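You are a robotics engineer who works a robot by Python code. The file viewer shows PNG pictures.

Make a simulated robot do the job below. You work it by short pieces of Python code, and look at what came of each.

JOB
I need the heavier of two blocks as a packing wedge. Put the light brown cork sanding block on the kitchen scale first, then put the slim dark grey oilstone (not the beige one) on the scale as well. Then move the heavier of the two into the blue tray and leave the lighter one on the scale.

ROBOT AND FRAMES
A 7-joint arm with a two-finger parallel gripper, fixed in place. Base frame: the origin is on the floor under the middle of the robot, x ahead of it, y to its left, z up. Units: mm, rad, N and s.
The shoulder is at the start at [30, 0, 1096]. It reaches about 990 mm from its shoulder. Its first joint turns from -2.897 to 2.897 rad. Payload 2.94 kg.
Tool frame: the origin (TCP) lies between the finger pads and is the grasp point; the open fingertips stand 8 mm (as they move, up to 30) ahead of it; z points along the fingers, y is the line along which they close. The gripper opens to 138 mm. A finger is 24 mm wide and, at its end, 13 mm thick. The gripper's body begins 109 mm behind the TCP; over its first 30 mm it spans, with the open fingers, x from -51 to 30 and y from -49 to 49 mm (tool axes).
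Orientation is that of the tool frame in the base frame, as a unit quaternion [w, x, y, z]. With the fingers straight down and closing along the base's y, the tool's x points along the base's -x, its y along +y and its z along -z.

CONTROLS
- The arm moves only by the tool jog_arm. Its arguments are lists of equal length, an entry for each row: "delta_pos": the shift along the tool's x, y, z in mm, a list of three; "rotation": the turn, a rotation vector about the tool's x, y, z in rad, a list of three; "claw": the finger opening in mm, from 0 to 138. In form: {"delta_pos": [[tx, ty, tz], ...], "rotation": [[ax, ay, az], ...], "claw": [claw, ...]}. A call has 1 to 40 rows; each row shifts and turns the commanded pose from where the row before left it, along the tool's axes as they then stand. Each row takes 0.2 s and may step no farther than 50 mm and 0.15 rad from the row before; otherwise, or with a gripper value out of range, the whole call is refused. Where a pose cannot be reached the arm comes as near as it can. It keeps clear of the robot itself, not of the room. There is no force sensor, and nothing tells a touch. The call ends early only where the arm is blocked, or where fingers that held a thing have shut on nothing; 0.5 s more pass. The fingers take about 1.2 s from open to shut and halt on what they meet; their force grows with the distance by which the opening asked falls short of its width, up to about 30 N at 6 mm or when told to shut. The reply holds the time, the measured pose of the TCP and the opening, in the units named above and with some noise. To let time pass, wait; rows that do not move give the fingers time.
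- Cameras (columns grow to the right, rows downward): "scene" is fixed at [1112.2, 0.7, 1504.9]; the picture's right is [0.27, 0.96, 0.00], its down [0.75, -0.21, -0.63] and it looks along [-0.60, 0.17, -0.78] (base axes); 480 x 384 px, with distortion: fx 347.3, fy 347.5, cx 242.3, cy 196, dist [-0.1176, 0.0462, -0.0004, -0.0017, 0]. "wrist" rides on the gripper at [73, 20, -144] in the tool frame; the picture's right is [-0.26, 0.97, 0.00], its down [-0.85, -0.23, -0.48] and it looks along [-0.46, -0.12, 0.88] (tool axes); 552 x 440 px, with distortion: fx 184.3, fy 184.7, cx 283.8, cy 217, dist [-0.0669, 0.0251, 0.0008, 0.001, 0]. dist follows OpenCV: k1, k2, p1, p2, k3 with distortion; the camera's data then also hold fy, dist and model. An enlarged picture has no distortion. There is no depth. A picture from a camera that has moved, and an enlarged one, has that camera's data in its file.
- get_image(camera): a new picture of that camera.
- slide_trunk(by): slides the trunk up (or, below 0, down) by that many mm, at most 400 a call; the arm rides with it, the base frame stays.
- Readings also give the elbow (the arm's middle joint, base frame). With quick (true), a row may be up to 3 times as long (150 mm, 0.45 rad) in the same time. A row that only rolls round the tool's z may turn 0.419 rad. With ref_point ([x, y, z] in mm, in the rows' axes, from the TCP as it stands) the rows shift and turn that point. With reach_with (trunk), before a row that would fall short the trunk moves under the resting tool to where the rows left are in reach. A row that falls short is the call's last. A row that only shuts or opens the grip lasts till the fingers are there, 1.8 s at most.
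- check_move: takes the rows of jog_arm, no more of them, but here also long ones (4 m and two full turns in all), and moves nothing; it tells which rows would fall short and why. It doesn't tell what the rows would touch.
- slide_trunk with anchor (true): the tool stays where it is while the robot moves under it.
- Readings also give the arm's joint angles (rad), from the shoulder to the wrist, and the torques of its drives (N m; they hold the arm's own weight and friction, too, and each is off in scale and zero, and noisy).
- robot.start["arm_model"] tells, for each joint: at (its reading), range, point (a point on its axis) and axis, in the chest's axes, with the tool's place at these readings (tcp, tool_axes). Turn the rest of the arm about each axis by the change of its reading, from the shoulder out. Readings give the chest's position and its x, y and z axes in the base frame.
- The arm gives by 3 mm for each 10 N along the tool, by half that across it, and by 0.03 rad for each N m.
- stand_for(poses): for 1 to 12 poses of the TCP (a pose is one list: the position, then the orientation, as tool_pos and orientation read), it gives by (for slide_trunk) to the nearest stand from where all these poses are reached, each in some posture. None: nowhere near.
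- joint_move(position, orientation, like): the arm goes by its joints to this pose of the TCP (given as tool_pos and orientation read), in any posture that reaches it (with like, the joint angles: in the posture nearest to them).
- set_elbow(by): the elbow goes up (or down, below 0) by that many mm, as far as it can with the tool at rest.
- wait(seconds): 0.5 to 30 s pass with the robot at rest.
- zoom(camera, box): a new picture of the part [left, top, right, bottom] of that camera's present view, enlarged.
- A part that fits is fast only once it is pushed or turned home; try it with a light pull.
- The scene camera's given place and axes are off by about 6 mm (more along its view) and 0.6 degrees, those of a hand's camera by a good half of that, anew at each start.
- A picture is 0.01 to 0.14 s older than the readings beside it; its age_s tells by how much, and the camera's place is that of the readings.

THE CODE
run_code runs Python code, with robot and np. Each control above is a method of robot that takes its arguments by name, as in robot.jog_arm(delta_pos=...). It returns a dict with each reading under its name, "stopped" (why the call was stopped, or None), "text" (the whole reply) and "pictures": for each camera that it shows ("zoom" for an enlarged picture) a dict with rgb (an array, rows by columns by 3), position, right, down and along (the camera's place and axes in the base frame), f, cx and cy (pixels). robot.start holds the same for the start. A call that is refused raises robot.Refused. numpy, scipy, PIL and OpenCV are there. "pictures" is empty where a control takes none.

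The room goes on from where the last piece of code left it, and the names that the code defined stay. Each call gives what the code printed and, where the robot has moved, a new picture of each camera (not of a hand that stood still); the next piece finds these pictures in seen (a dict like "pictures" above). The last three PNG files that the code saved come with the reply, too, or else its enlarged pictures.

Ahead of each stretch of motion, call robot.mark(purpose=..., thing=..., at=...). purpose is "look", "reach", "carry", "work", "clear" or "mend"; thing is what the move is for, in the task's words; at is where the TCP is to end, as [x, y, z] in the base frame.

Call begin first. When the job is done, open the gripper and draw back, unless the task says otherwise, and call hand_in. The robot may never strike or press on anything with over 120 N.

Request:
begin()

```text
The code runs in /workdir/runs/start0.
time_s: 0.0
tool_pos: [403.3, -61.5, 1018.2]
orientation: [0.0, 0.0, 1.0, 0.001]
gripper_width: 137.8
joint angles: [0.099, 0.091, -0.065, 2.056, 0.007, 0.997, -0.168]
joint torques: [0.07, -9.22, -0.03, -5.24, 0.05, -0.02, 0.0]
elbow: [96.5, -9.9, 1451.6]
trunk travel left (down, up): [-316.0, 138.0]
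chest position: [-0.7, 0.3, 1096.7]
chest axes: [[1.0, 0.0, 0.0], [0.0, 1.0, 0.0], [0.0, 0.0, 1.0]]
at 0 s; pictures: scene, wrist
```

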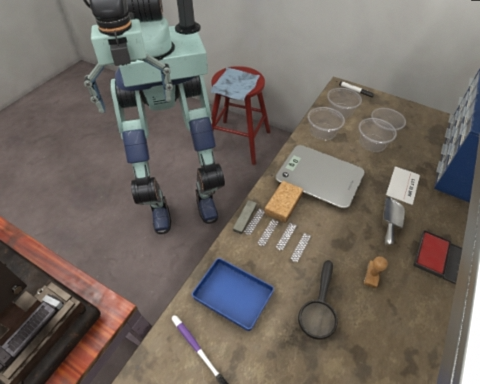

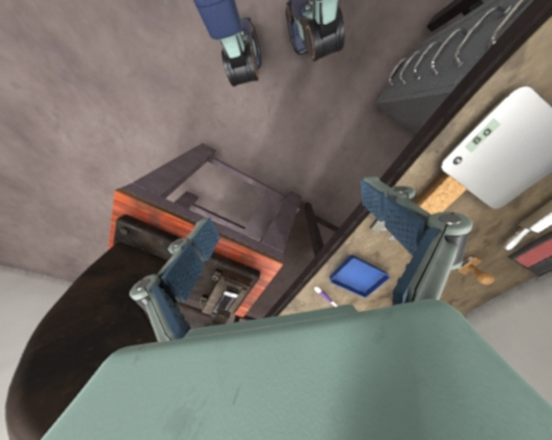

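```python
from PIL import Image
print(robot.start.keys())
print(robot.start['arm_model'])
for k,v in robot.start['pictures'].items():
    print(k,{a:b for a,b in v.items() if a!='rgb'})
z1=robot.zoom(camera='scene',box=[210,130,380,266])
z2=robot.zoom(camera='scene',box=[225,175,325,255])
z3=robot.zoom(camera='scene',box=[160,60,480,384])
for z in (z1,z2,z3): print({a:(b if a!='rgb' else b.shape) for a,b in z['pictures']['zoom'].items()})
```

```text
dict_keys(['stopped', 'text', 'time_s', 'tool_pos', 'orientation', 'gripper_width', 'joint angles', 'joint torques', 'elbow', 'trunk travel left (down, up)', 'chest position', 'chest axes', 'pictures', 'arm_model'])
{'at': [0.10001, 0.09023, -0.06475, 2.05582, 0.00681, 0.99588, -0.16825], 'range': [[-2.86234, 2.86234], [-1.46608, 2.05949], [-2.56563, 2.56563], [0.03491, 2.56563], [-2.86234, 2.86234], [-2.00713, 2.00713], [-3.00197, 3.00197]], 'point': [[30.0, 0.0, -140.0], [30.0, 0.0, 0.0], [39.7, -1.0, 107.6], [95.9, -8.8, 355.5], [206.9, -27.5, 323.3], [403.8, -60.9, 193.8], [403.8, -60.9, 123.8]], 'axis': [[0.0, 0.0, -1.0], [0.0999, 0.995, 0.0], [0.0896, -0.009, 0.9959], [0.1638, 0.9865, -0.0058], [0.8274, -0.1406, -0.5438], [0.1675, 0.9859, -0.0001], [0.0, -0.0001, -1.0]], 'slides': [False, False, False, False, False, False, False], 'tcp': [403.8, -60.9, -78.2], 'tool_axes': [[-1.0, -0.0001, 0.0], [-0.0001, 1.0, -0.0001], [0.0, -0.0001, -1.0]]}
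scene {'position': array([1.1122e+03, 7.0000e-01, 1.5049e+03]), 'right': array([0.2694, 0.963 , 0.    ]), 'down': array([ 0.7496, -0.2097, -0.6278]), 'along': array([-0.6046,  0.1692, -0.7784]), 'f': 347.3, 'cx': 242.3, 'cy': 196.0, 'fy': 347.5, 'dist': array([-0.1176,  0.0462, -0.0004, -0.0017,  0.    ]), 'model': 'radial', 'age_s': 0.121}
wrist {'position': array([ 330.5,  -41.7, 1161.9]), 'right': array([ 2.631e-01,  9.648e-01, -1.000e-04]), 'down': array([ 0.8491, -0.2315,  0.4748]), 'along': array([ 0.4581, -0.125 , -0.8801]), 'f': 184.3, 'cx': 283.8, 'cy': 217.0, 'fy': 184.7, 'dist': array([-0.0669,  0.0251,  0.0008,  0.001 ,  0.    ]), 'model': 'radial', 'age_s': 0.126}
{'position': array([1.1122e+03, 7.0000e-01, 1.5049e+03]), 'right': array([0.2694, 0.963 , 0.    ]), 'down': array([ 0.7496, -0.2097, -0.6278]), 'along': array([-0.6046,  0.1692, -0.7784]), 'f': 958.4, 'cx': 89.8, 'cy': 186.1, 'age_s': 0.121, 'rgb': (384, 480, 3)}
{'position': array([1.1122e+03, 7.0000e-01, 1.5049e+03]), 'right': array([0.2694, 0.963 , 0.    ]), 'down': array([ 0.7496, -0.2097, -0.6278]), 'along': array([-0.6046,  0.1692, -0.7784]), 'f': 1649.9, 'cx': 82.3, 'cy': 100.5, 'age_s': 0.121, 'rgb': (384, 480, 3)}
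{'position': array([1.1122e+03, 7.0000e-01, 1.5049e+03]), 'right': array([0.2694, 0.963 , 0.    ]), 'down': array([ 0.7496, -0.2097, -0.6278]), 'along': array([-0.6046,  0.1692, -0.7784]), 'f': 384.2, 'cx': 189.1, 'cy': 160.1, 'age_s': 0.121, 'rgb': (384, 480, 3)}
at 0 s; pictures: 002_zoom.png, 003_zoom.png, 004_zoom.png
```

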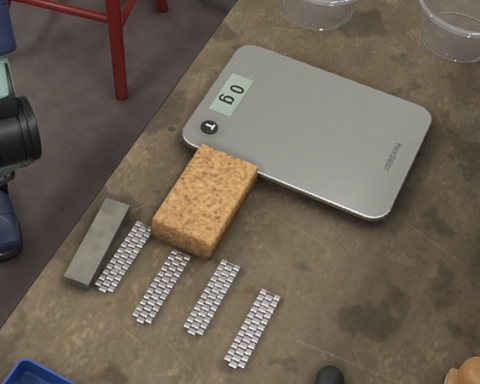

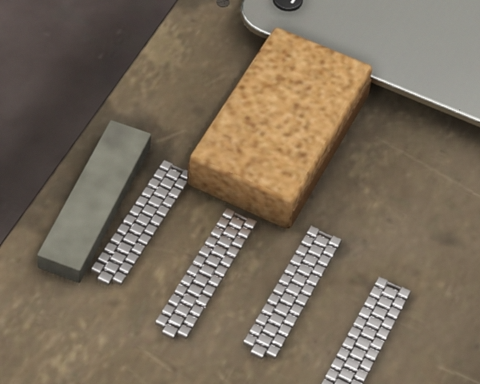

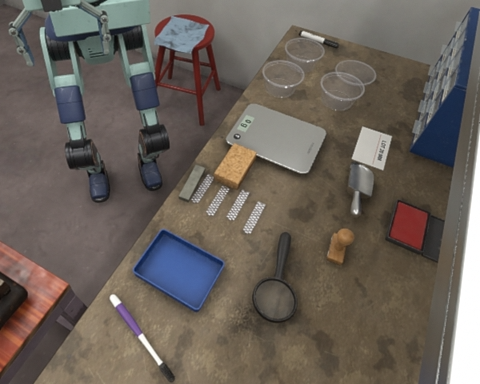

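```python
z4=robot.zoom(camera='scene',box=[0,200,220,384])
z5=robot.zoom(camera='wrist',box=[310,70,552,310])
z6=robot.zoom(camera='scene',box=[330,60,480,300])
for z in (z4,z5,z6): print({a:(b if a!='rgb' else b.shape) for a,b in z['pictures']['zoom'].items()})
```

```text
{'position': array([1.1122e+03, 7.0000e-01, 1.5049e+03]), 'right': array([0.2694, 0.963 , 0.    ]), 'down': array([ 0.7496, -0.2097, -0.6278]), 'along': array([-0.6046,  0.1692, -0.7784]), 'f': 676.1, 'cx': 511.7, 'cy': -7.9, 'age_s': 0.121, 'rgb': (384, 480, 3)}
{'position': array([ 330.5,  -41.7, 1161.9]), 'right': array([ 2.631e-01,  9.648e-01, -1.000e-04]), 'down': array([ 0.8491, -0.2315,  0.4748]), 'along': array([ 0.4581, -0.125 , -0.8801]), 'f': 326.3, 'cx': 10.3, 'cy': 272.1, 'age_s': 0.126, 'rgb': (443, 552, 3)}
{'position': array([1.1122e+03, 7.0000e-01, 1.5049e+03]), 'right': array([0.2694, 0.963 , 0.    ]), 'down': array([ 0.7496, -0.2097, -0.6278]), 'along': array([-0.6046,  0.1692, -0.7784]), 'f': 522.2, 'cx': 84.5, 'cy': 217.7, 'age_s': 0.121, 'rgb': (384, 480, 3)}
at 0 s; pictures: 005_zoom.png, 006_zoom.png, 007_zoom.png
```

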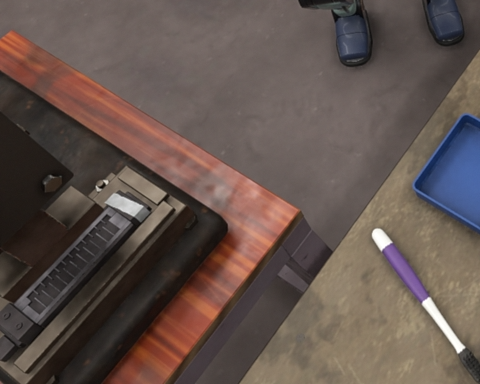

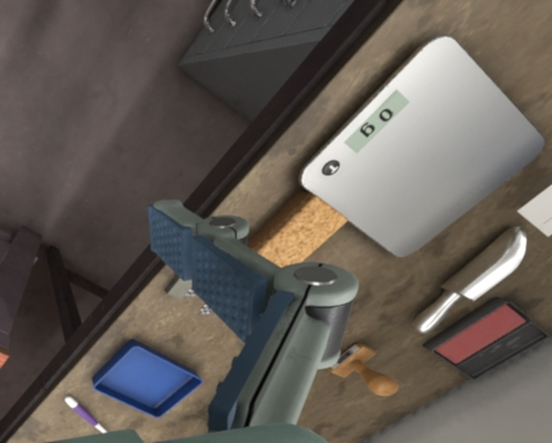

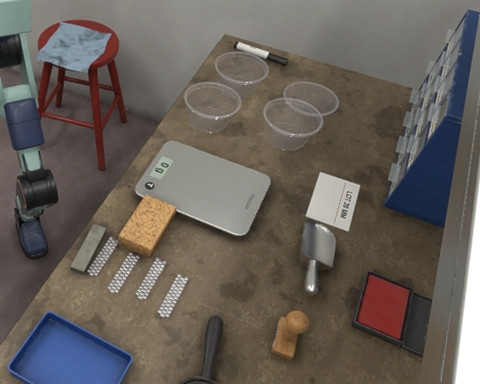

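```python
import cv2
from scipy.spatial.transform import Rotation as Rot
def ray(p,uv):
    u,v=uv
    if 'dist' in p:
        K=np.array([[p['f'],0,p['cx']],[0,p['fy'],p['cy']],[0,0,1]])
        x,y=cv2.undistortPoints(np.array([[[u,v]]],float),K,np.array(p['dist']))[0,0]
    else: x,y=(u-p['cx'])/p['f'],(v-p['cy'])/p['f']
    d=p['along']+x*p['right']+y*p['down']
    return np.array(p['position']),d/np.linalg.norm(d)
def tri(*obs):
    A=np.zeros((3,3));b=np.zeros(3);R=[]
    for p,uv in obs:
        o,d=ray(p,uv);M=np.eye(3)-np.outer(d,d);A+=M;b+=M@o;R.append((o,M))
    X=np.linalg.solve(A,b)
    return X.round(1),[round(float(np.linalg.norm(M@(X-o))),1) for o,M in R]
def onz(p,uv,z):
    o,d=ray(p,uv);return (o+d*(z-o[2])/d[2]).round(1)
def proj(p,X):
    d=np.array(X)-p['position'];c=np.array([d@p['right'],d@p['down'],d@p['along']])
    if 'dist' in p:
        K=np.array([[p['f'],0,p['cx']],[0,p['fy'],p['cy']],[0,0,1]])
        return cv2.projectPoints(c.reshape(1,1,3),np.zeros(3),np.zeros(3),K,np.array(p['dist']))[0].ravel()
    return np.array([p['cx']+p['f']*c[0]/c[2],p['cy']+p['f']*c[1]/c[2]])
Z=lambda z:z['pictures']['zoom']
print('T',tri((Z(z1),(209,127)),(Z(z5),(331,167))))
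print('0',tri((Z(z1),(236,90)),(Z(z5),(386,115))))
print('pen',tri((Z(z3),(113,298)),(Z(z5),(68,400))))
print('stamp',tri((Z(z3),(346,237)),(Z(z5),(385,386))))
print('scoop',tri((Z(z6),(310,291)),(Z(z5),(421,328))))
z7=robot.zoom(camera='wrist',box=[320,200,430,300])
z8=robot.zoom(camera='wrist',box=[410,80,552,220])
z9=robot.zoom(camera='scene',box=[180,245,290,335])
```

```text
T (array([498.9, 300.2, 769.4]), [0.7, 0.7])
0 (array([455.3, 347.4, 768.9]), [0.1, 0.1])
pen (array([821.7, -69.9, 755. ]), [1.7, 1.7])
stamp (array([848. , 399.9, 811.9]), [0.2, 0.2])
scoop (array([787.7, 471.5, 771.1]), [0.2, 0.2])
at 0 s; pictures: 008_zoom.png, 009_zoom.png, 010_zoom.png
```

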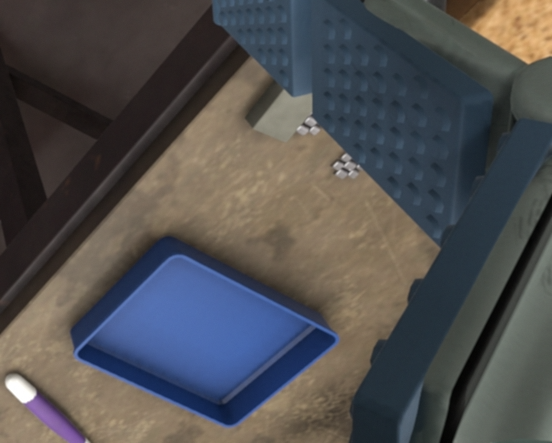

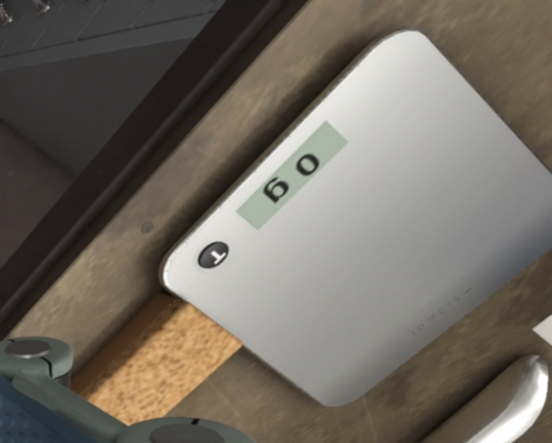

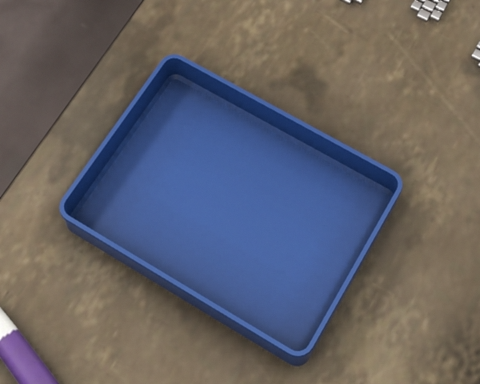

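```python
print('spot',tri((Z(z1),(172,129)),(Z(z8),(147,227))))
print('band1',tri((Z(z2),(108,280)),(Z(z7),(308,131))))
print('band2',tri((Z(z2),(172,334)),(Z(z7),(345,173))))
print('stone c',tri((Z(z2),(38,257)),(Z(z7),(253,128))),tri((Z(z2),(80,268)),(Z(z7),(287,141))))
print('tray',tri((Z(z9),(171,57)),(Z(z7),(178,254))),tri((Z(z9),(401,181)),(Z(z7),(338,340))),tri((Z(z9),(301,356)),(Z(z7),(229,427))),tri((Z(z9),(61,210)),(Z(z7),(75,355))))
print('cork far corner',tri((Z(z2),(372,68)),(Z(z8),(244,346))))
for zt in (770,775,780):
    print(zt,[onz(Z(z2),p,zt) for p in [(277,29),(372,68),(292,201),(190,159)]])
print('cork bottom',[onz(Z(z2),p,748) for p in [(190,186),(288,227)]])
print('stone top',[onz(Z(z2),p,762) for p in [(113,122),(152,133),(80,268),(38,257)]])
print('stone bot',[onz(Z(z2),p,748) for p in [(80,281),(39,269)]])
print('scale',[onz(Z(z1),p,769) for p in [(241,42),(437,106),(386,222),(177,139)]])
print('disp',[onz(Z(z1),p,769) for p in [(231,73),(252,80),(230,117),(209,109)]])
```

```text
spot (array([475.2, 268.9, 750.3]), [0.9, 0.9])
band1 (array([650.9, 145.4, 752.8]), [1.3, 1.3])
band2 (array([691.1, 168.7, 750.9]), [1.2, 1.2])
stone c (array([632.8, 110.5, 762.1]), [0.3, 0.3]) (array([646.6, 129.7, 763.5]), [0.1, 0.1])
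tray (array([711. ,  55.3, 771.2]), [1.5, 1.5]) (array([817.8, 156.5, 770.9]), [0.0, 0.0]) (array([891.4,  79. , 769.6]), [0.5, 0.5]) (array([784.5, -21.8, 771.2]), [1.6, 1.6])
cork far corner (array([570.3, 324.8, 778.9]), [0.4, 0.4])
770 [array([520. , 286.3, 770. ]), array([563.4, 329.2, 770. ]), array([640. , 251.6, 770. ]), array([597.8, 206.9, 770. ])]
775 [array([524.1, 284.4, 775. ]), array([567.1, 327. , 775. ]), array([643.2, 249.9, 775. ]), array([601.3, 205.5, 775. ])]
780 [array([528.1, 282.4, 780. ]), array([570.9, 324.7, 780. ]), array([646.4, 248.2, 780. ]), array([604.8, 204.1, 780. ])]
cork bottom [array([600.6, 207.2, 748. ]), array([641.9, 250.9, 748. ])]
stone top [array([555.1, 174.8, 762. ]), array([568.8, 194. , 762. ]), array([645.6, 130. , 762. ]), array([632.8, 110.1, 762. ])]
stone bot [array([644.9, 130.2, 748. ]), array([631.5, 110.8, 748. ])]
scale [array([386.2, 380.1, 769. ]), array([534.7, 543.6, 769. ]), array([659.5, 421.9, 769. ]), array([504.9, 263.7, 769. ])]
disp [array([429.5, 351.6, 769. ]), array([445.8, 369.6, 769. ]), array([490.6, 327.1, 769. ]), array([473.9, 309.9, 769. ])]
at 0 s; pictures: none, as the robot has not moved
```

```python
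from scipy.spatial.transform import Slerp
from scipy.interpolate import splprep, splev
def q2R(q): return Rot.from_quat([q[1],q[2],q[3],q[0]])
def R2q(R):
    q=R.as_quat();return [float(q[3]),float(q[0]),float(q[1]),float(q[2])]
R0=Rot.from_matrix(np.diag([-1.,1,-1]))
def ori(head,tilt=0):
    # head: heading (deg) of -tool x ; tilt: fingers lean toward the heading
    return Rot.from_euler('z',head,degrees=True)*Rot.from_euler('y',-tilt,degrees=True)*R0
U=np.array([1,-1,0])/2**.5;V=np.array([1,1,0])/2**.5
uv=lambda u,v,z:u*U+v*V+np.array([0,0,z])
cmd={'p':np.array([403.4,-61.1,1018.2]),'R':R0,'w':138.}
def path_pts(P,r):
    # polyline with rounded corners
    P=[np.array(p,float) for p in P];out=[P[0]]
    for i in range(1,len(P)-1):
        a,b,c=P[i-1],P[i],P[i+1]
        la,lc=np.linalg.norm(b-a),np.linalg.norm(c-b)
        ra=min(r,la*(0.6 if i==1 else .5));rc=min(r,lc*(0.6 if i==len(P)-2 else .5))
        s=b+(a-b)/la*ra;e=b+(c-b)/lc*rc
        for t in np.linspace(0,1,15): out.append((1-t)**2*s+2*t*(1-t)*b+t*t*e)
    out.append(P[-1]);return np.array(out)
def plan(wps,R=None,w=None,step=38,r=40,rspan=(0,1),wspan=(0,1),nmin=3,rstep=0.12):
    R=cmd['R'] if R is None else R; w=cmd['w'] if w is None else w
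    pts=path_pts([cmd['p']]+list(wps),r)
    s=np.r_[0,np.cumsum(np.linalg.norm(np.diff(pts,axis=0),axis=1))];L=s[-1]
    sl=Slerp([0,1],Rot.concatenate([cmd['R'],R]))
    for n in range(nmin,41):
        tt=(np.arange(n)+.5)/n;vel=np.minimum(1,np.minimum(tt/.25,(1-tt)/.35));f=np.cumsum(vel)/vel.sum()
        ps=np.array([np.interp(f*L,s,pts[:,k]) for k in range(3)]).T
        g=np.clip((f-rspan[0])/(rspan[1]-rspan[0]),0,1)
        if rspan!=(0,1): g=g*g*(3-2*g)
        h=np.clip((f-wspan[0])/(wspan[1]-wspan[0]),0,1)
        p0,Ra=cmd['p'],cmd['R'];dp=[];dr=[];cl=[]
        for i in range(n):
            Rb=sl(g[i]);dp.append(Ra.inv().apply(ps[i]-p0));dr.append((Ra.inv()*Rb).as_rotvec());cl.append(float(cmd['w']+(w-cmd['w'])*h[i]));p0,Ra=ps[i],Rb
        if np.linalg.norm(dp,axis=1).max()<=step and np.linalg.norm(dr,axis=1).max()<=rstep: break
    return dict(delta_pos=np.array(dp).tolist(),rotation=np.array(dr).tolist(),claw=cl),(np.array(wps[-1],float),R,w)
def go(wps,R=None,w=None,extra={},**k):
    rows,(p,R,w)=plan(wps,R,w,**k)
    res=robot.jog_arm(**rows,**extra)
    cmd.update(p=p,R=R,w=w);rep(res);return res
def rep(res):
    print('stopped',res['stopped'],'pos',res['tool_pos'],'err',(np.array(res['tool_pos'])-cmd['p']).round(1),'rot err',(q2R(res['orientation'])*cmd['R'].inv()).as_rotvec().round(3),'w',res['gripper_width'])
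    print(' q',res['joint angles'],'tau',res['joint torques'],'chest',res['chest position'],'elbow',res['elbow'])
def grip(w):
    res=robot.jog_arm(delta_pos=[[0,0,0]],rotation=[[0,0,0]],claw=[w]);cmd['w']=w;rep(res);return res
def chk(p,R):
    dp=cmd['R'].inv().apply(np.array(p)-cmd['p']);dr=(cmd['R'].inv()*R).as_rotvec()
    return robot.check_move(delta_pos=[dp.tolist()],rotation=[dr.tolist()],claw=[cmd['w']])['text']
for name,p,R in [('cork',[587.5,265,784],ori(-45.5)),('corkhi',[587.5,265,870],ori(-45.5)),('cs',uv(83,710,804),ori(-44)),('cshi',uv(83,710,860),ori(-44)),('stone',[600,152,784],ori(-40)),('ss',uv(84,625,803),ori(-44)),
   ('tray0',[795,62,786],ori(43)),('tray15',[790,60,786],ori(43,15)),('tray15b',[790,60,786],ori(25,15)),('tray20',[795,62,786],ori(43,20)),('tray15c',[790,60,840],ori(25,15))]:
    print(name,np.round(p),chk(p,R));print()
```

```text
cork [588. 265. 784.] every row is in reach

corkhi [588. 265. 870.] every row is in reach

cs [561. 443. 804.] every row is in reach

cshi [561. 443. 860.] every row is in reach

stone [600 152 784] every row is in reach

ss [501. 383. 803.] every row is in reach

tray0 [795  62 786] would fall short: row 1 (row 1: the arm is stretched; short by 65.0 mm and 0.087 rad; no clear posture reaches the last pose from here; it does with the tool turned by [-0.017, -0.524, 0.0] rad about the base axes; with reach_with the robot looks for a place from which the rows are in reach)

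tray15 [790  60 786] every row is in reach

tray15b [790  60 786] every row is in reach

tray20 [795  62 786] every row is in reach

tray15c [790  60 840] every row is in reach
at 0 s; pictures: scene, wrist
```

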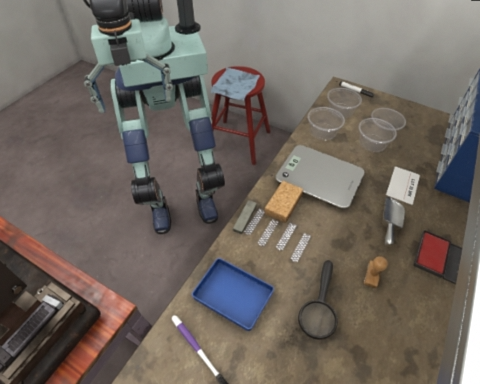

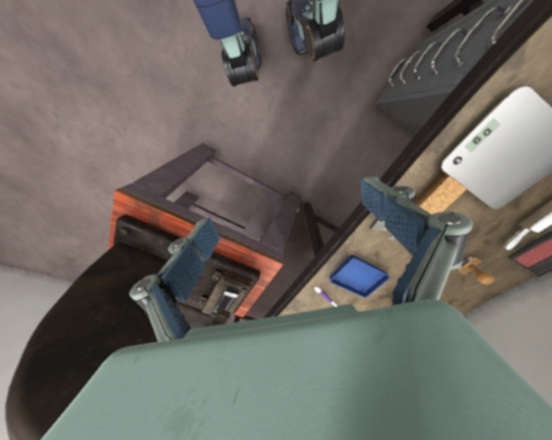

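```python
robot.mark(purpose='reach',thing='light brown cork sanding block',at=[587.5,265,784])
r=go([[587.5,265,900],[587.5,265,845]],ori(-45.5),90,r=70,rspan=(0,.9),wspan=(0.2,.8))
print(r['pictures'].keys())
a0=robot.get_image(camera='wrist')['pictures']['wrist']
a1=Z(robot.zoom(camera='wrist',box=[200,130,380,274]))
a2=Z(robot.zoom(camera='scene',box=[210,100,380,236]))
```

```text
stopped None pos [588.7, 264.9, 844.0] err [ 1.2 -0.1 -1. ] rot err [ 0.002 -0.001  0.006] w 90.2
 q [-0.473, 0.929, -0.052, 1.239, 0.051, 0.976, 1.203] tau [0.07, -19.52, -0.31, -5.17, 0.08, -0.14, -0.03] chest [-0.6, 0.3, 1096.7] elbow [306.5, 138.6, 1283.1]
dict_keys([])
at 4 s; pictures: scene, wrist, 025_zoom.png, 026_zoom.png
```

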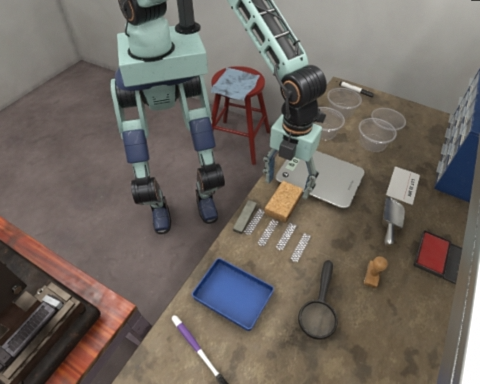

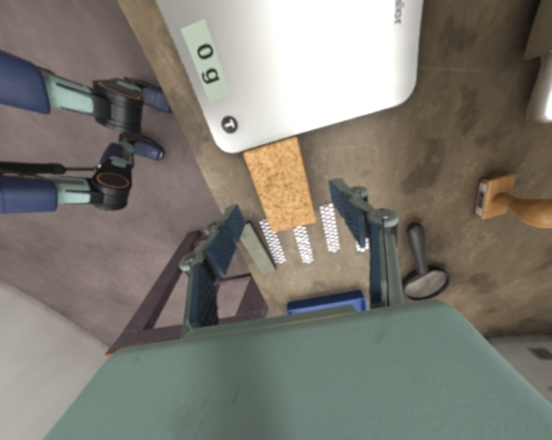

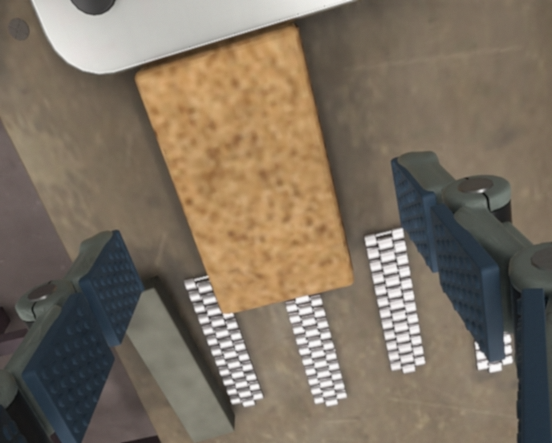

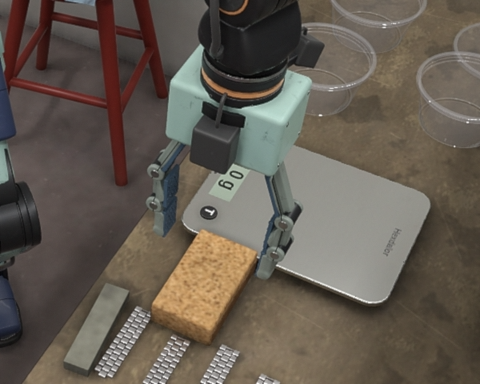

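```python
cs=[(277,29),(372,68),(292,201),(190,159)];cw=[(135,74),(298,26),(353,286),(222,314)]
for s_,w_ in zip(cs,cw): print(tri((Z(z2),s_),(a1,w_)),onz(a1,w_,779))
print(np.mean([onz(a1,w_,779) for w_ in cw],0))
print('stone',tri((Z(z2),(152,133)),(a1,(155,289))),tri((Z(z2),(80,268)),(a1,(234,431))))
print('band3',tri((Z(z2),(312,227)),(a1,(364,236))),tri((Z(z2),(341,236)),(a1,(403,228))),'spot',tri((Z(z1),(172,129)),(a1,(19,28))))
print('T',tri((Z(z1),(209,127)),(a0,(229.5,124.5))))
# finger tips: pad plane y=+-45 in tool frame
Rt=q2R(r['orientation']);pt=np.array(r['tool_pos'])
def ontool(p,px,y,Rt,pt):
    o,d=ray(p,px);o=Rt.inv().apply(o-pt);d=Rt.inv().apply(d);return (o+d*(y-o[1])/d[1]).round(1)
print(ontool(a1,(391,159),45,Rt,pt),ontool(a1,(402,226),45,Rt,pt),ontool(a1,(119,231),-45,Rt,pt),ontool(a1,(144,287),-45,Rt,pt))
def ortho(p,c,head,z,half,sc,name=None):
    h=np.radians(head);e1=np.array([np.cos(h),np.sin(h),0]);e2=np.array([-np.sin(h),np.cos(h),0])
    n=int(2*half*sc);g=(np.arange(n)-n/2)/sc
    X=np.array([c[0],c[1],z])+g[:,None,None]*e1+g[None,:,None]*e2
    d=X-p['position'];x=(d@p['right'])/(d@p['along']);y=(d@p['down'])/(d@p['along'])
    im=cv2.remap(p['rgb'],(p['cx']+p['f']*x).astype('f4'),(p['cy']+p['f']*y).astype('f4'),cv2.INTER_LINEAR)
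    ov=im.copy()
    for k in range(-int(half)//10*10,int(half)+1,10):
        i=int(n/2+k*sc);col=(255,0,0) if k==0 else (0,255,255)
        cv2.line(ov,(i,0),(i,n),col,1);cv2.line(ov,(0,i),(n,i),col,1)
    im=cv2.addWeighted(im,.7,ov,.3,0)
    if name: Image.fromarray(im).save(name)
    return im
Image.fromarray(np.hstack([ortho(Z(z2),(600.5,152.2),-40,762.5,70,4),ortho(Z(z2),(600.5,152.2),-40,752,70,4)])).save('o1.png')
```

```text
(array([529.3, 280.7, 782.7]), [1.1, 1.1]) [528.2 278.9 779. ]
(array([571.6, 323. , 781.7]), [1.1, 1.1]) [571.3 321.9 779. ]
(array([647. , 246.5, 782.1]), [1.2, 1.2]) [647.8 244.2 779. ]
(array([604.4, 203.7, 780.1]), [0.5, 0.5]) [604.4 202.6 779. ]
[587.925 261.9   779.   ]
stone (array([573.4, 192.6, 768. ]), [0.3, 0.3]) (array([648.8, 129.8, 766. ]), [0.8, 0.8])
band3 (array([648.9, 260.4, 754.6]), [1.2, 1.2]) (array([660.7, 273. , 757.3]), [0.7, 0.7]) spot (array([480.2, 267.3, 757.2]), [0.2, 0.2])
T (array([503.7, 297.7, 776.4]), [0.6, 0.6])
[12.5 45.  21.1] [-10.6  45.   20.4] [ 12.2 -45.   19.8] [-10.4 -45.   20.6]
at 4 s; pictures: o1.png
```

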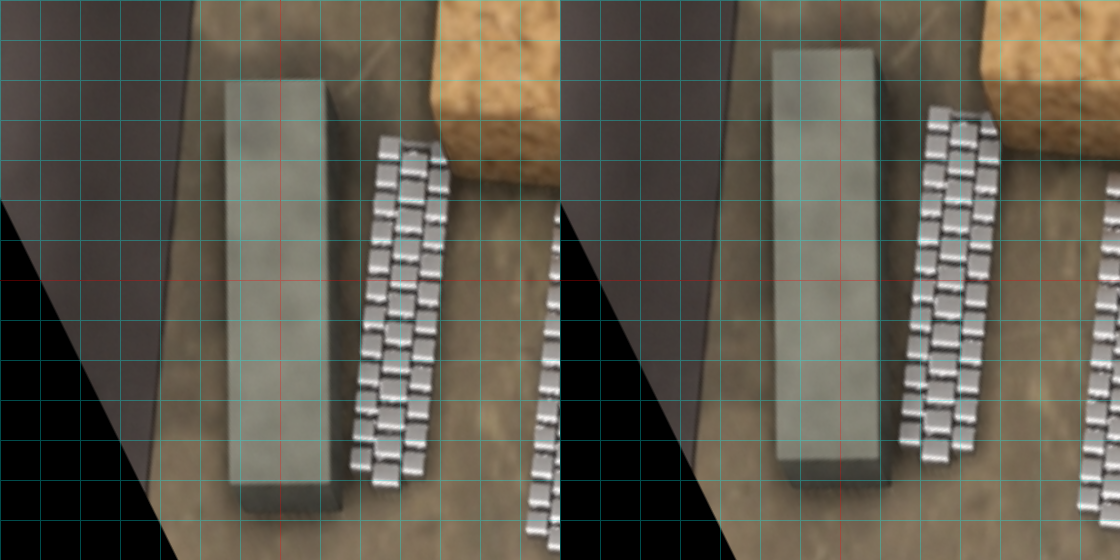

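```python
aL=Z(robot.zoom(camera='wrist',box=[160,0,440,224]))
r=go([[587.5,263,786.5]],step=25)
b0=robot.get_image(camera='wrist')['pictures']['wrist']
b1=Z(robot.zoom(camera='wrist',box=[170,90,420,290]))
r=grip(50)
b2=Z(robot.zoom(camera='wrist',box=[170,90,420,290]));rb=r
b3=Z(robot.zoom(camera='scene',box=[225,165,335,253]))
```

```text
stopped None pos [586.9, 262.8, 786.5] err [-0.6 -0.2  0. ] rot err [ 0.002 -0.001  0.006] w 90.2
 q [-0.469, 1.021, -0.051, 1.241, 0.058, 0.88, 1.196] tau [-0.08, -19.75, -0.35, -4.75, 0.06, -0.15, 0.01] chest [-0.7, 0.3, 1096.7] elbow [319.7, 147.0, 1256.0]
stopped None pos [587.1, 262.7, 786.3] err [-0.4 -0.3 -0.2] rot err [ 0.002 -0.001 -0.001] w 61.9
 q [-0.469, 1.021, -0.052, 1.241, 0.058, 0.88, 1.201] tau [-0.1, -19.99, -0.31, -4.92, 0.04, -0.08, 0.03] chest [-0.8, 0.3, 1096.7] elbow [319.4, 148.1, 1254.0]
at 6 s; pictures: scene, wrist, 031_zoom.png, 033_zoom.png, 034_zoom.png
```

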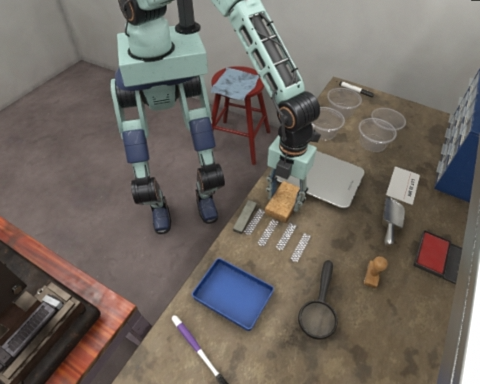

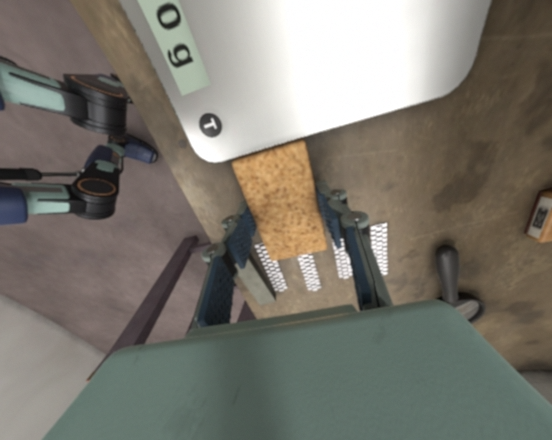

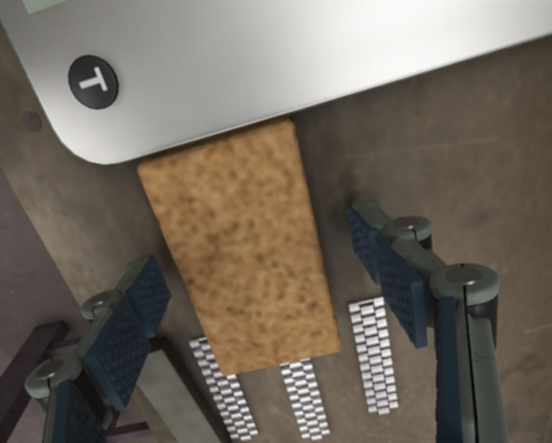

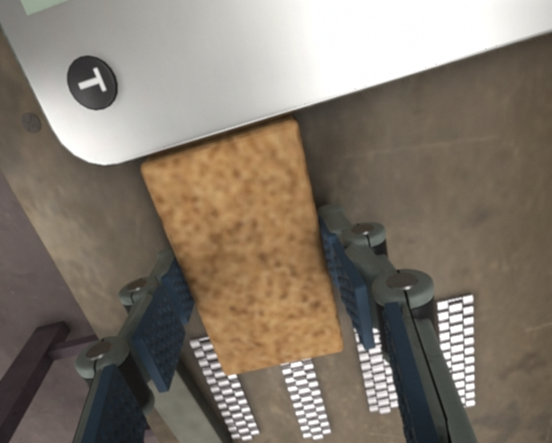

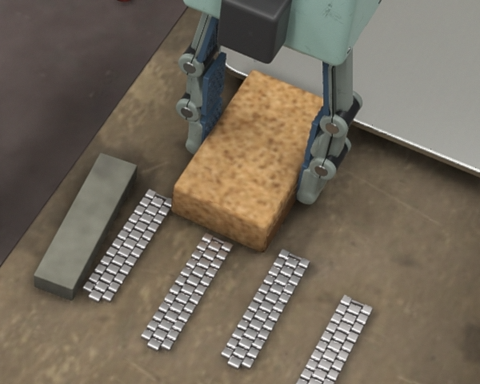

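```python
print('T',tri((b1,(93,82)),(Z(z1),(209,127))),tri((b1,(93,82)),(Z(z8),(213,255))))
print('spot',tri((b1,(31,122)),(Z(z1),(172,129))),tri((b1,(31,122)),(Z(z8),(147,227))))
Image.fromarray(np.hstack([ortho(Z(z1),(521,402),-45,770,140,2),ortho(aL,(521,402),-45,770,140,2),ortho(Z(z5),(521,402),-45,770,140,2)])).save('o1.png')
print(np.array([521,402,0])@U,np.array([521,402,0])@V)
```

```text
T (array([502.6, 298.1, 775.3]), [0.7, 0.7]) (array([499.9, 297.3, 770.8]), [1.0, 1.0])
spot (array([479.4, 267.2, 757. ]), [0.7, 0.7]) (array([475.6, 265.7, 752. ]), [1.3, 1.3])
84.14570696119914 652.6595590351833
at 6 s; pictures: o1.png
```

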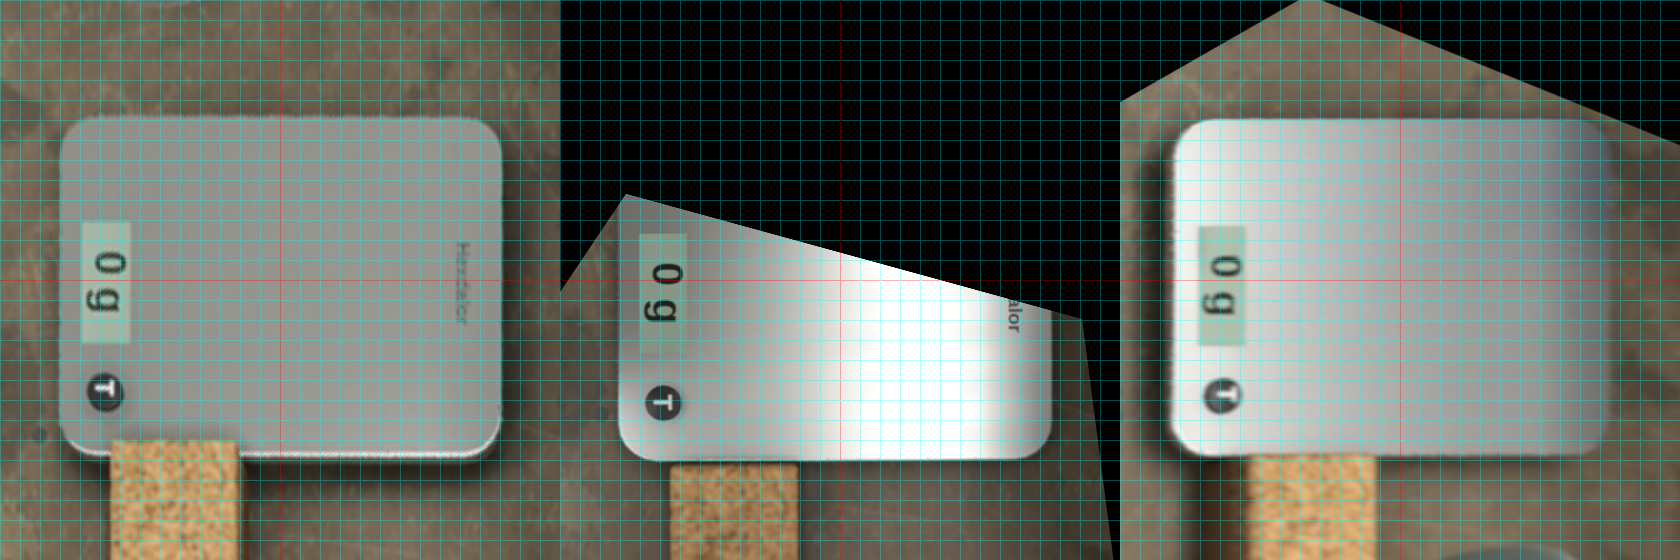

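```python
pc=uv(89,706,805.5)
robot.mark(purpose='carry',thing='light brown cork sanding block',at=pc.tolist())
r=go([[587.5,263,850],uv(89,706,850),pc],ori(-45),step=26,r=30)
c1=Z(robot.zoom(camera='scene',box=[265,125,375,213]))
```

```text
stopped None pos [561.3, 436.7, 804.5] err [-0.8  0.4 -1. ] rot err [ 0.002 -0.001 -0.   ] w 61.9
 q [-0.707, 1.239, -0.058, 0.726, 0.063, 1.175, 1.45] tau [-0.29, -22.15, -0.39, -5.85, 0.03, -0.06, 0.04] chest [-0.6, 0.4, 1096.7] elbow [299.7, 225.2, 1181.1]
at 9 s; pictures: scene, wrist, 037_zoom.png
```

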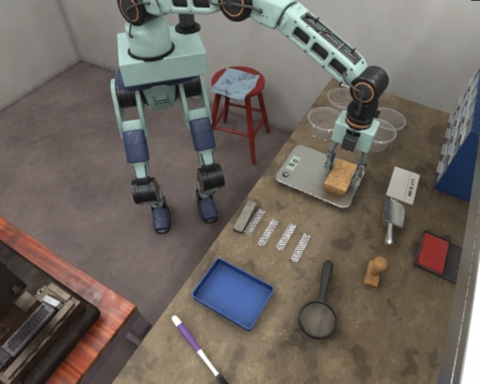

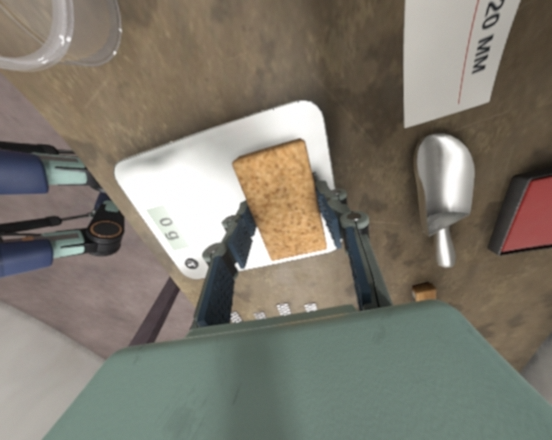

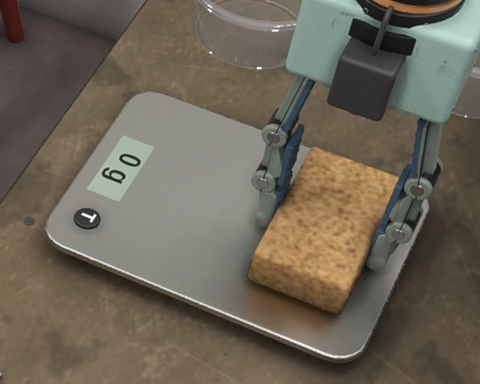

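```python
c0=robot.get_image(camera='wrist')['pictures']['wrist']
c2=Z(robot.zoom(camera='wrist',box=[110,170,260,290]))
c3=Z(robot.zoom(camera='scene',box=[300,155,380,219]))
c4=Z(robot.zoom(camera='wrist',box=[150,90,450,330]))
```

```text
at 9 s; pictures: 040_zoom.png, 041_zoom.png, 042_zoom.png
```

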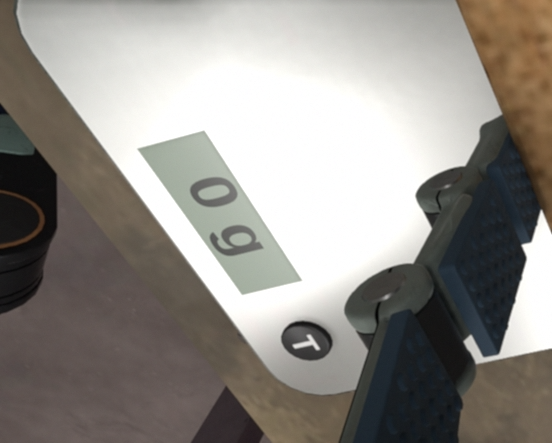

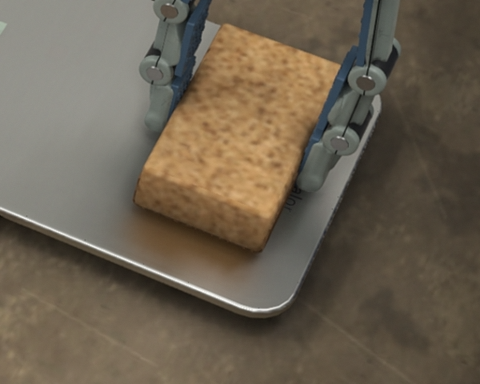

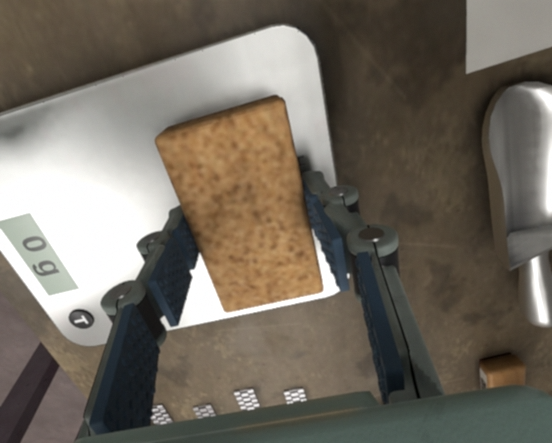

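```python
from scipy.optimize import least_squares
S='s';W='w'
obs={'T':[(S,Z(z1),(209,127)),(S,c1,(87,217.5)),(W,Z(z8),(213,255)),(W,b1,(93,82)),(W,a0,(229.5,124.5)),(W,c2,(307,340))],
'spot':[(S,Z(z1),(172,129)),(S,c1,(29,221)),(W,Z(z8),(147,227)),(W,b1,(31,122)),(W,a1,(19,28))],
'd1':[(S,c1,(122,135)),(W,Z(z8),(327,121)),(W,c2,(138,149))],
'd2':[(S,c1,(154,146)),(W,Z(z8),(349,141)),(W,c2,(204,131))],
'd3':[(S,c1,(120,201)),(W,Z(z8),(257,229)),(W,c2,(301,280))],
'd4':[(S,c1,(87,189)),(W,Z(z8),(236,210)),(W,c2,(242,294))],
'b3a':[(S,Z(z2),(312,227)),(W,a1,(364,236)),(W,b1,(348,304))],
'b3b':[(S,Z(z2),(341,236)),(W,a1,(403,228)),(W,b1,(383,297))],
'k1':[(S,Z(z2),cs[0]),(W,a1,cw[0]),(W,b1,(138,165))],
'k2':[(S,Z(z2),cs[1]),(W,a1,cw[1]),(W,b1,(293,120))],
'k3':[(S,Z(z2),cs[2]),(W,a1,cw[2]),(W,b1,(341,351))],
'k4':[(S,Z(z2),cs[3]),(W,a1,cw[3]),(W,b1,(223,376))],
's2':[(S,Z(z2),(152,133)),(W,a1,(155,289)),(W,b1,(162,350))],
's3':[(S,Z(z2),(80,268)),(W,a1,(234,431)),(W,Z(z7),(287,141))],
's4':[(S,Z(z2),(38,257)),(W,Z(z7),(253,128))],
't1':[(S,Z(z9),(171,57)),(W,Z(z7),(178,254))],
't2':[(S,Z(z9),(401,181)),(W,Z(z7),(338,340))],
't3':[(S,Z(z9),(301,356)),(W,Z(z7),(229,427))],
't4':[(S,Z(z9),(61,210)),(W,Z(z7),(75,355))],
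}
def fix(p,e):
    M=np.array([p['right'],p['down'],p['along']]).T;q=dict(p)
    q['position']=p['position']+M@e[:3];M2=M@Rot.from_rotvec(e[3:6]).as_matrix()
    q['right'],q['down'],q['along']=M2.T;return q
def ba(obs):
    names=list(obs);X0=np.array([tri(*[(p,u) for _,p,u in obs[n]])[0] for n in names])
    def res(x):
        e={S:x[:6],W:x[6:12]};X=x[12:].reshape(-1,3);o=[x[:3]/5,x[3:6]/.007,x[6:9]/2.5,x[9:12]/.004]
        for n,Xi in zip(names,X):
            for c,p,u in obs[n]:
                dist=np.linalg.norm(Xi-p['position']);sg=np.hypot(1.0,0.5*p['f']/dist)*(2 if n[0] in 'kt' else 1)
                o.append((proj(fix(p,e[c]),Xi)-u)/sg)
        return np.concatenate(o)
    s=least_squares(res,np.r_[np.zeros(12),X0.ravel()],x_scale='jac',loss='soft_l1')
    sd=np.sqrt(np.diag(np.linalg.inv(s.jac.T@s.jac)))
    print(s.x[:12].round(4),s.cost)
    P=dict(zip(names,s.x[12:].reshape(-1,3)))
    for n,d in zip(names,sd[12:].reshape(-1,3)): print(n,P[n].round(1),d.round(1))
    return s.x[:6],s.x[6:12],P
eS,eW,P=ba(obs)
```

```text
[-9.7240e-01  1.1659e+00  6.2994e+00  4.0000e-04 -2.1000e-03 -1.0000e-03
 -5.3640e-01  1.8690e+00 -3.8730e-01 -2.3000e-03 -2.5000e-03  3.4000e-03] 11.081367279975185
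T [501.6 295.1 773. ] [1.9 2.3 2.9]
spot [477.9 263.9 754.1] [2.  2.3 3.1]
d1 [434.3 346.8 773.1] [1.9 2.5 2.9]
d2 [450.5 363.3 773.1] [1.9 2.5 2.9]
d3 [492.1 320.9 772.3] [1.9 2.3 2.9]
d4 [475.6 304.7 772.4] [1.9 2.3 2.9]
b3a [649.  256.8 755.6] [1.5 2.  3.1]
b3b [660.9 269.7 758.3] [1.5 2.  3.1]
k1 [528.2 277.6 780.6] [2.1 2.4 3.8]
k2 [571.3 320.1 780.7] [1.9 2.3 3.6]
k3 [647.2 243.2 782.6] [1.8 2.1 3.3]
k4 [604.7 200.2 780.9] [1.8 2.2 3.4]
s2 [573.1 189.2 767.9] [1.8 2.  3.2]
s3 [648.5 126.5 766.5] [1.6 1.7 3.3]
s4 [634.4 107.3 765.2] [1.7 1.7 3.4]
t1 [712.1  52.5 774.5] [2.  2.  3.9]
t2 [817.8 152.5 775.1] [1.8 1.9 3.9]
t3 [890.7  75.7 774. ] [1.9 1.8 4.2]
t4 [784.9 -24.2 774.7] [2.  1.7 4.1]
at 9 s; pictures: none, as the robot has not moved
```

```python
r=robot.jog_arm(delta_pos=[[0,0,1.0]],rotation=[[0,0,0]],claw=[50]);cmd['p']=cmd['p']-[0,0,1.0];rep(r)
d0=Z(robot.zoom(camera='scene',box=[265,135,345,199]))
robot.mark(purpose='clear',thing='light brown cork sanding block',at=cmd['p'].tolist())
r=grip(84)
robot.mark(purpose='reach',thing='slim dark grey oilstone',at=[603.5,148.5,788])
r=go([uv(89,706,868),[603.5,148.5,862],[603.5,148.5,822]],ori(-39.5),48,step=34,r=30,rspan=(.2,.9),wspan=(.45,.85));rd=r
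d1=Z(robot.zoom(camera='scene',box=[265,135,375,223]))
d2=Z(robot.zoom(camera='wrist',box=[200,130,380,274]))
d3=Z(robot.zoom(camera='scene',box=[205,165,305,245]))
```

```text
stopped None pos [561.3, 436.3, 802.9] err [-0.8  0.  -1.6] rot err [ 0.002 -0.001 -0.   ] w 61.9
 q [-0.707, 1.243, -0.058, 0.726, 0.063, 1.173, 1.45] tau [-0.41, -21.98, -0.51, -5.94, -0.02, -0.01, 0.01] chest [-0.7, 0.3, 1096.7] elbow [299.7, 225.2, 1181.1]
stopped None pos [561.4, 436.3, 803.0] err [-0.7  0.  -1.5] rot err [ 0.002 -0.001 -0.   ] w 83.4
 q [-0.707, 1.243, -0.058, 0.726, 0.063, 1.173, 1.45] tau [0.0, -21.95, -0.19, -5.69, 0.05, -0.07, 0.01] chest [-0.7, 0.3, 1096.7] elbow [299.8, 226.4, 1177.4]
stopped None pos [604.1, 149.1, 821.8] err [ 0.6  0.6 -0.2] rot err [0.001 0.002 0.004] w 48.3
 q [-0.284, 0.902, -0.051, 1.367, 0.052, 0.874, 0.906] tau [0.37, -18.74, -0.44, -4.57, 0.04, -0.13, -0.04] chest [-0.7, 0.3, 1096.7] elbow [321.5, 83.7, 1294.6]
at 14 s; pictures: scene, wrist, 047_zoom.png, 048_zoom.png, 049_zoom.png
```

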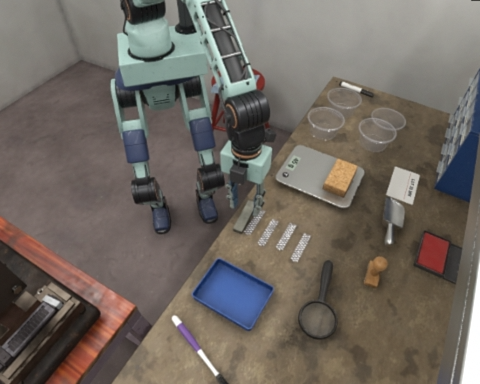

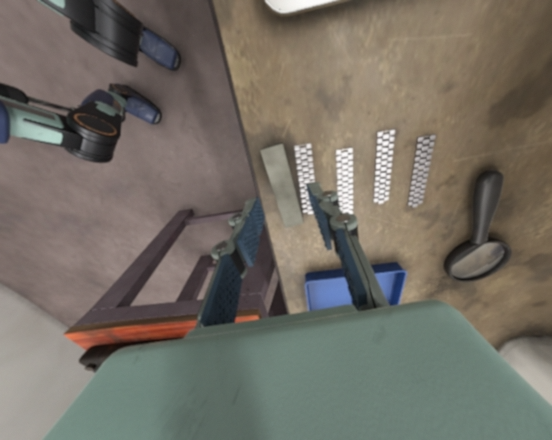

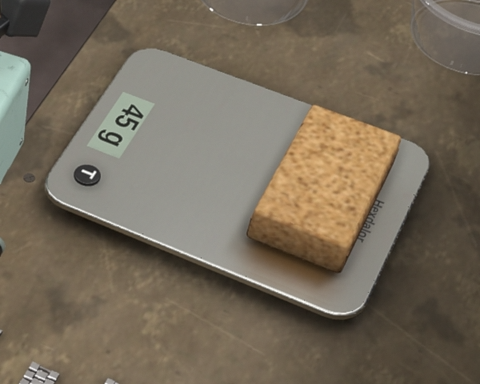

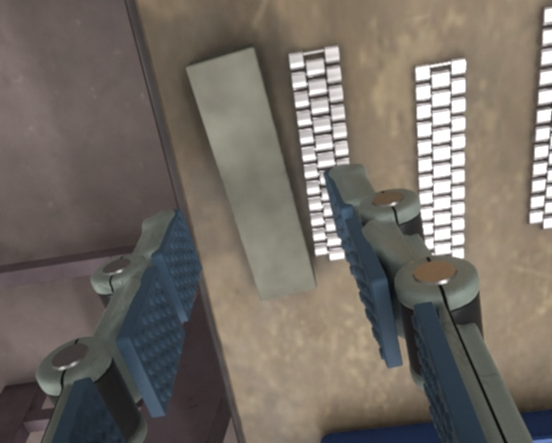

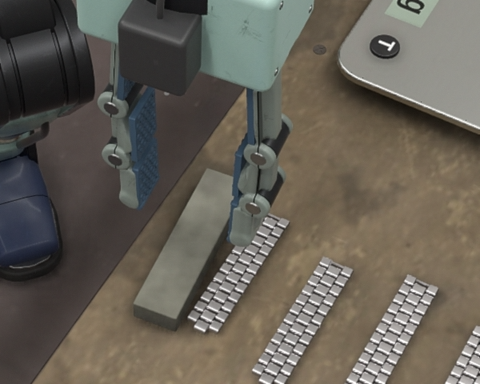

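```python
obs['s1']=[(S,Z(z2),(113,122)),(W,d2,(186,66))]
obs['s2'].append((W,d2,(254,46)));obs['s3'].append((W,d2,(316,289)));obs['s4'].append((W,d2,(263,300)))
obs['b1a']=[(S,d3,(267,212)),(W,d2,(289,54)),(W,a1,(184,281)),(W,b1,(189,340))]
obs['b1b']=[(S,d3,(291,221)),(W,d2,(338,46))]
obs['b2a']=[(S,d3,(324,257)),(W,d2,(415,66))]
obs['b2b']=[(S,d3,(353,269)),(W,d2,(466,59))]
eS,eW,P=ba(obs)
Rt=q2R(rd['orientation']);pt=np.array(rd['tool_pos'])
for p_ in (d2,fix(d2,eW)):
    print(ontool(p_,(324,171),24.1,Rt,pt),ontool(p_,(180,208),-24.1,Rt,pt),ontool(p_,(202,268),-24.1,Rt,pt))
sc=np.mean([P[k] for k in ('s1','s2','s3','s4')],0);dd=P['s3']+P['s4']-P['s1']-P['s2'];print(sc,np.degrees(np.arctan2(dd[1],dd[0])))
print('tip scene',tri((fix(d3,eS),(138,207)),(fix(d2,eW),(202,268))))
for z in (752,754,756): print(z,onz(fix(d3,eS),(175,330),z),onz(fix(d3,eS),(134,317),z))
e1=robot.zoom(camera='scene',box=[260,230,480,384])
e2=robot.zoom(camera='scene',box=[380,60,480,220])
e3=robot.zoom(camera='scene',box=[90,290,270,384])
```

```text
[-4.6580e-01  5.6400e-02  6.3890e+00 -7.0000e-04 -2.8000e-03  1.4000e-03
  4.8740e-01  3.5739e+00 -5.8300e-02 -1.7000e-03 -3.7000e-03  3.8000e-03] 20.098030784758233
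T [503.1 294.5 774. ] [1.9 2.4 3.1]
spot [479.4 263.2 755.5] [2.  2.4 3.3]
d1 [435.9 346.2 774.1] [1.9 2.7 3.1]
d2 [452.1 362.6 774. ] [1.9 2.7 3.1]
d3 [493.6 320.4 773.2] [1.8 2.5 3.1]
d4 [477.1 304.1 773.4] [1.8 2.5 3.1]
b3a [650.  256.  756.9] [1.5 2.2 3.3]
b3b [661.9 268.9 759.6] [1.5 2.2 3.2]
k1 [529.7 276.9 782.1] [2.  2.5 3.9]
k2 [572.7 319.2 782.1] [1.9 2.5 3.8]
k3 [648.1 242.6 783.9] [1.8 2.3 3.4]
k4 [605.8 199.8 782.2] [1.8 2.3 3.5]
s2 [573.8 188.9 769.2] [1.8 2.2 3.3]
s3 [649.5 126.  768. ] [1.5 1.9 3.5]
s4 [635.2 107.1 766.5] [1.6 1.9 3.5]
t1 [712.5  52.1 776. ] [2.  2.1 4. ]
t2 [818.1 151.8 776.3] [1.8 2.1 3.9]
t3 [890.7  75.1 775.2] [1.9 1.8 4.1]
t4 [785.  -24.5 776.2] [1.9 1.8 4.1]
s1 [557.6 170.1 765.7] [2.  2.2 3.8]
b1a [586.3 193.2 757.1] [1.8 2.4 3.5]
b1b [598.4 205.8 757.3] [1.8 2.3 3.6]
b2a [625.9 216.5 756.2] [1.7 2.3 3.5]
b2b [638.8 228.8 757.9] [1.6 2.3 3.5]
[23.  24.1 -0.8] [ 13.6 -24.1  26. ] [-10.2 -24.1  26.3]
[10.2 24.1 24.1] [ 11.8 -24.1  20.2] [-11.2 -24.1  20. ]
[604.01398046 148.01937882 767.36332109] -39.40009613569249
tip scene (array([597.4, 120.7, 799. ]), [1.3, 1.3])
752 [646.6 125.9 752. ] [632.7 106.9 752. ]
754 [647.8 125.5 754. ] [634.  106.6 754. ]
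756 [649.  125.2 756. ] [635.2 106.4 756. ]
at 14 s; pictures: 051_zoom.png, 052_zoom.png, 053_zoom.png
```

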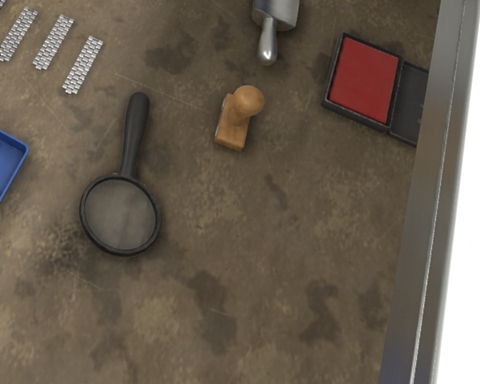

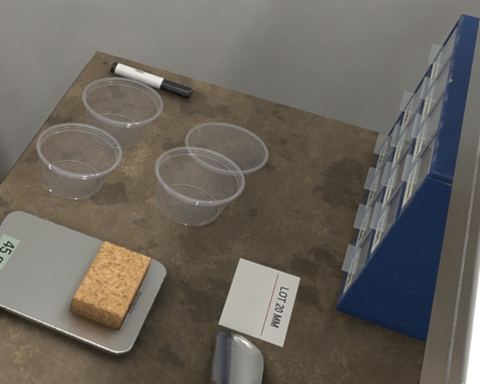

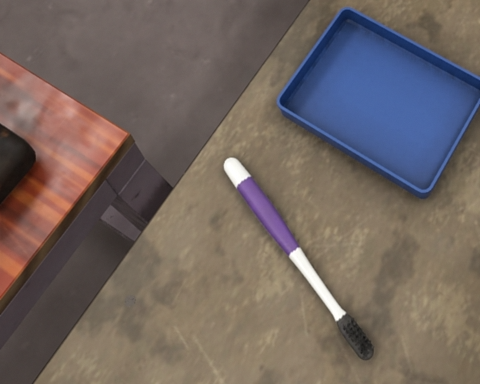

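```python
im=Z(z2)['rgb'];print('stone top',im[180:200,88:104].reshape(-1,3).mean(0),'end',im[265:272,50:70].reshape(-1,3).mean(0),'cork',im[100:140,260:300].reshape(-1,3).mean(0))
print('white brush',Z(e3)['rgb'][165:175,230:238].reshape(-1,3).mean(0),'card',Z(e2)['rgb'][280:300,240:255].reshape(-1,3).mean(0))
robot.zoom(camera='wrist',box=[90,130,300,330])
robot.zoom(camera='wrist',box=[280,120,552,380])
robot.zoom(camera='scene',box=[180,0,400,176]);
```

```text
stone top [130.8125   129.346875 116.178125] end [68.49285714 66.40714286 58.97142857] cork [195.5825  154.08625 103.70375]
white brush [253.55   253.5875 250.6375] card [181.41666667 178.90333333 171.03333333]
at 14 s; pictures: 054_zoom.png, 055_zoom.png, 056_zoom.png
```

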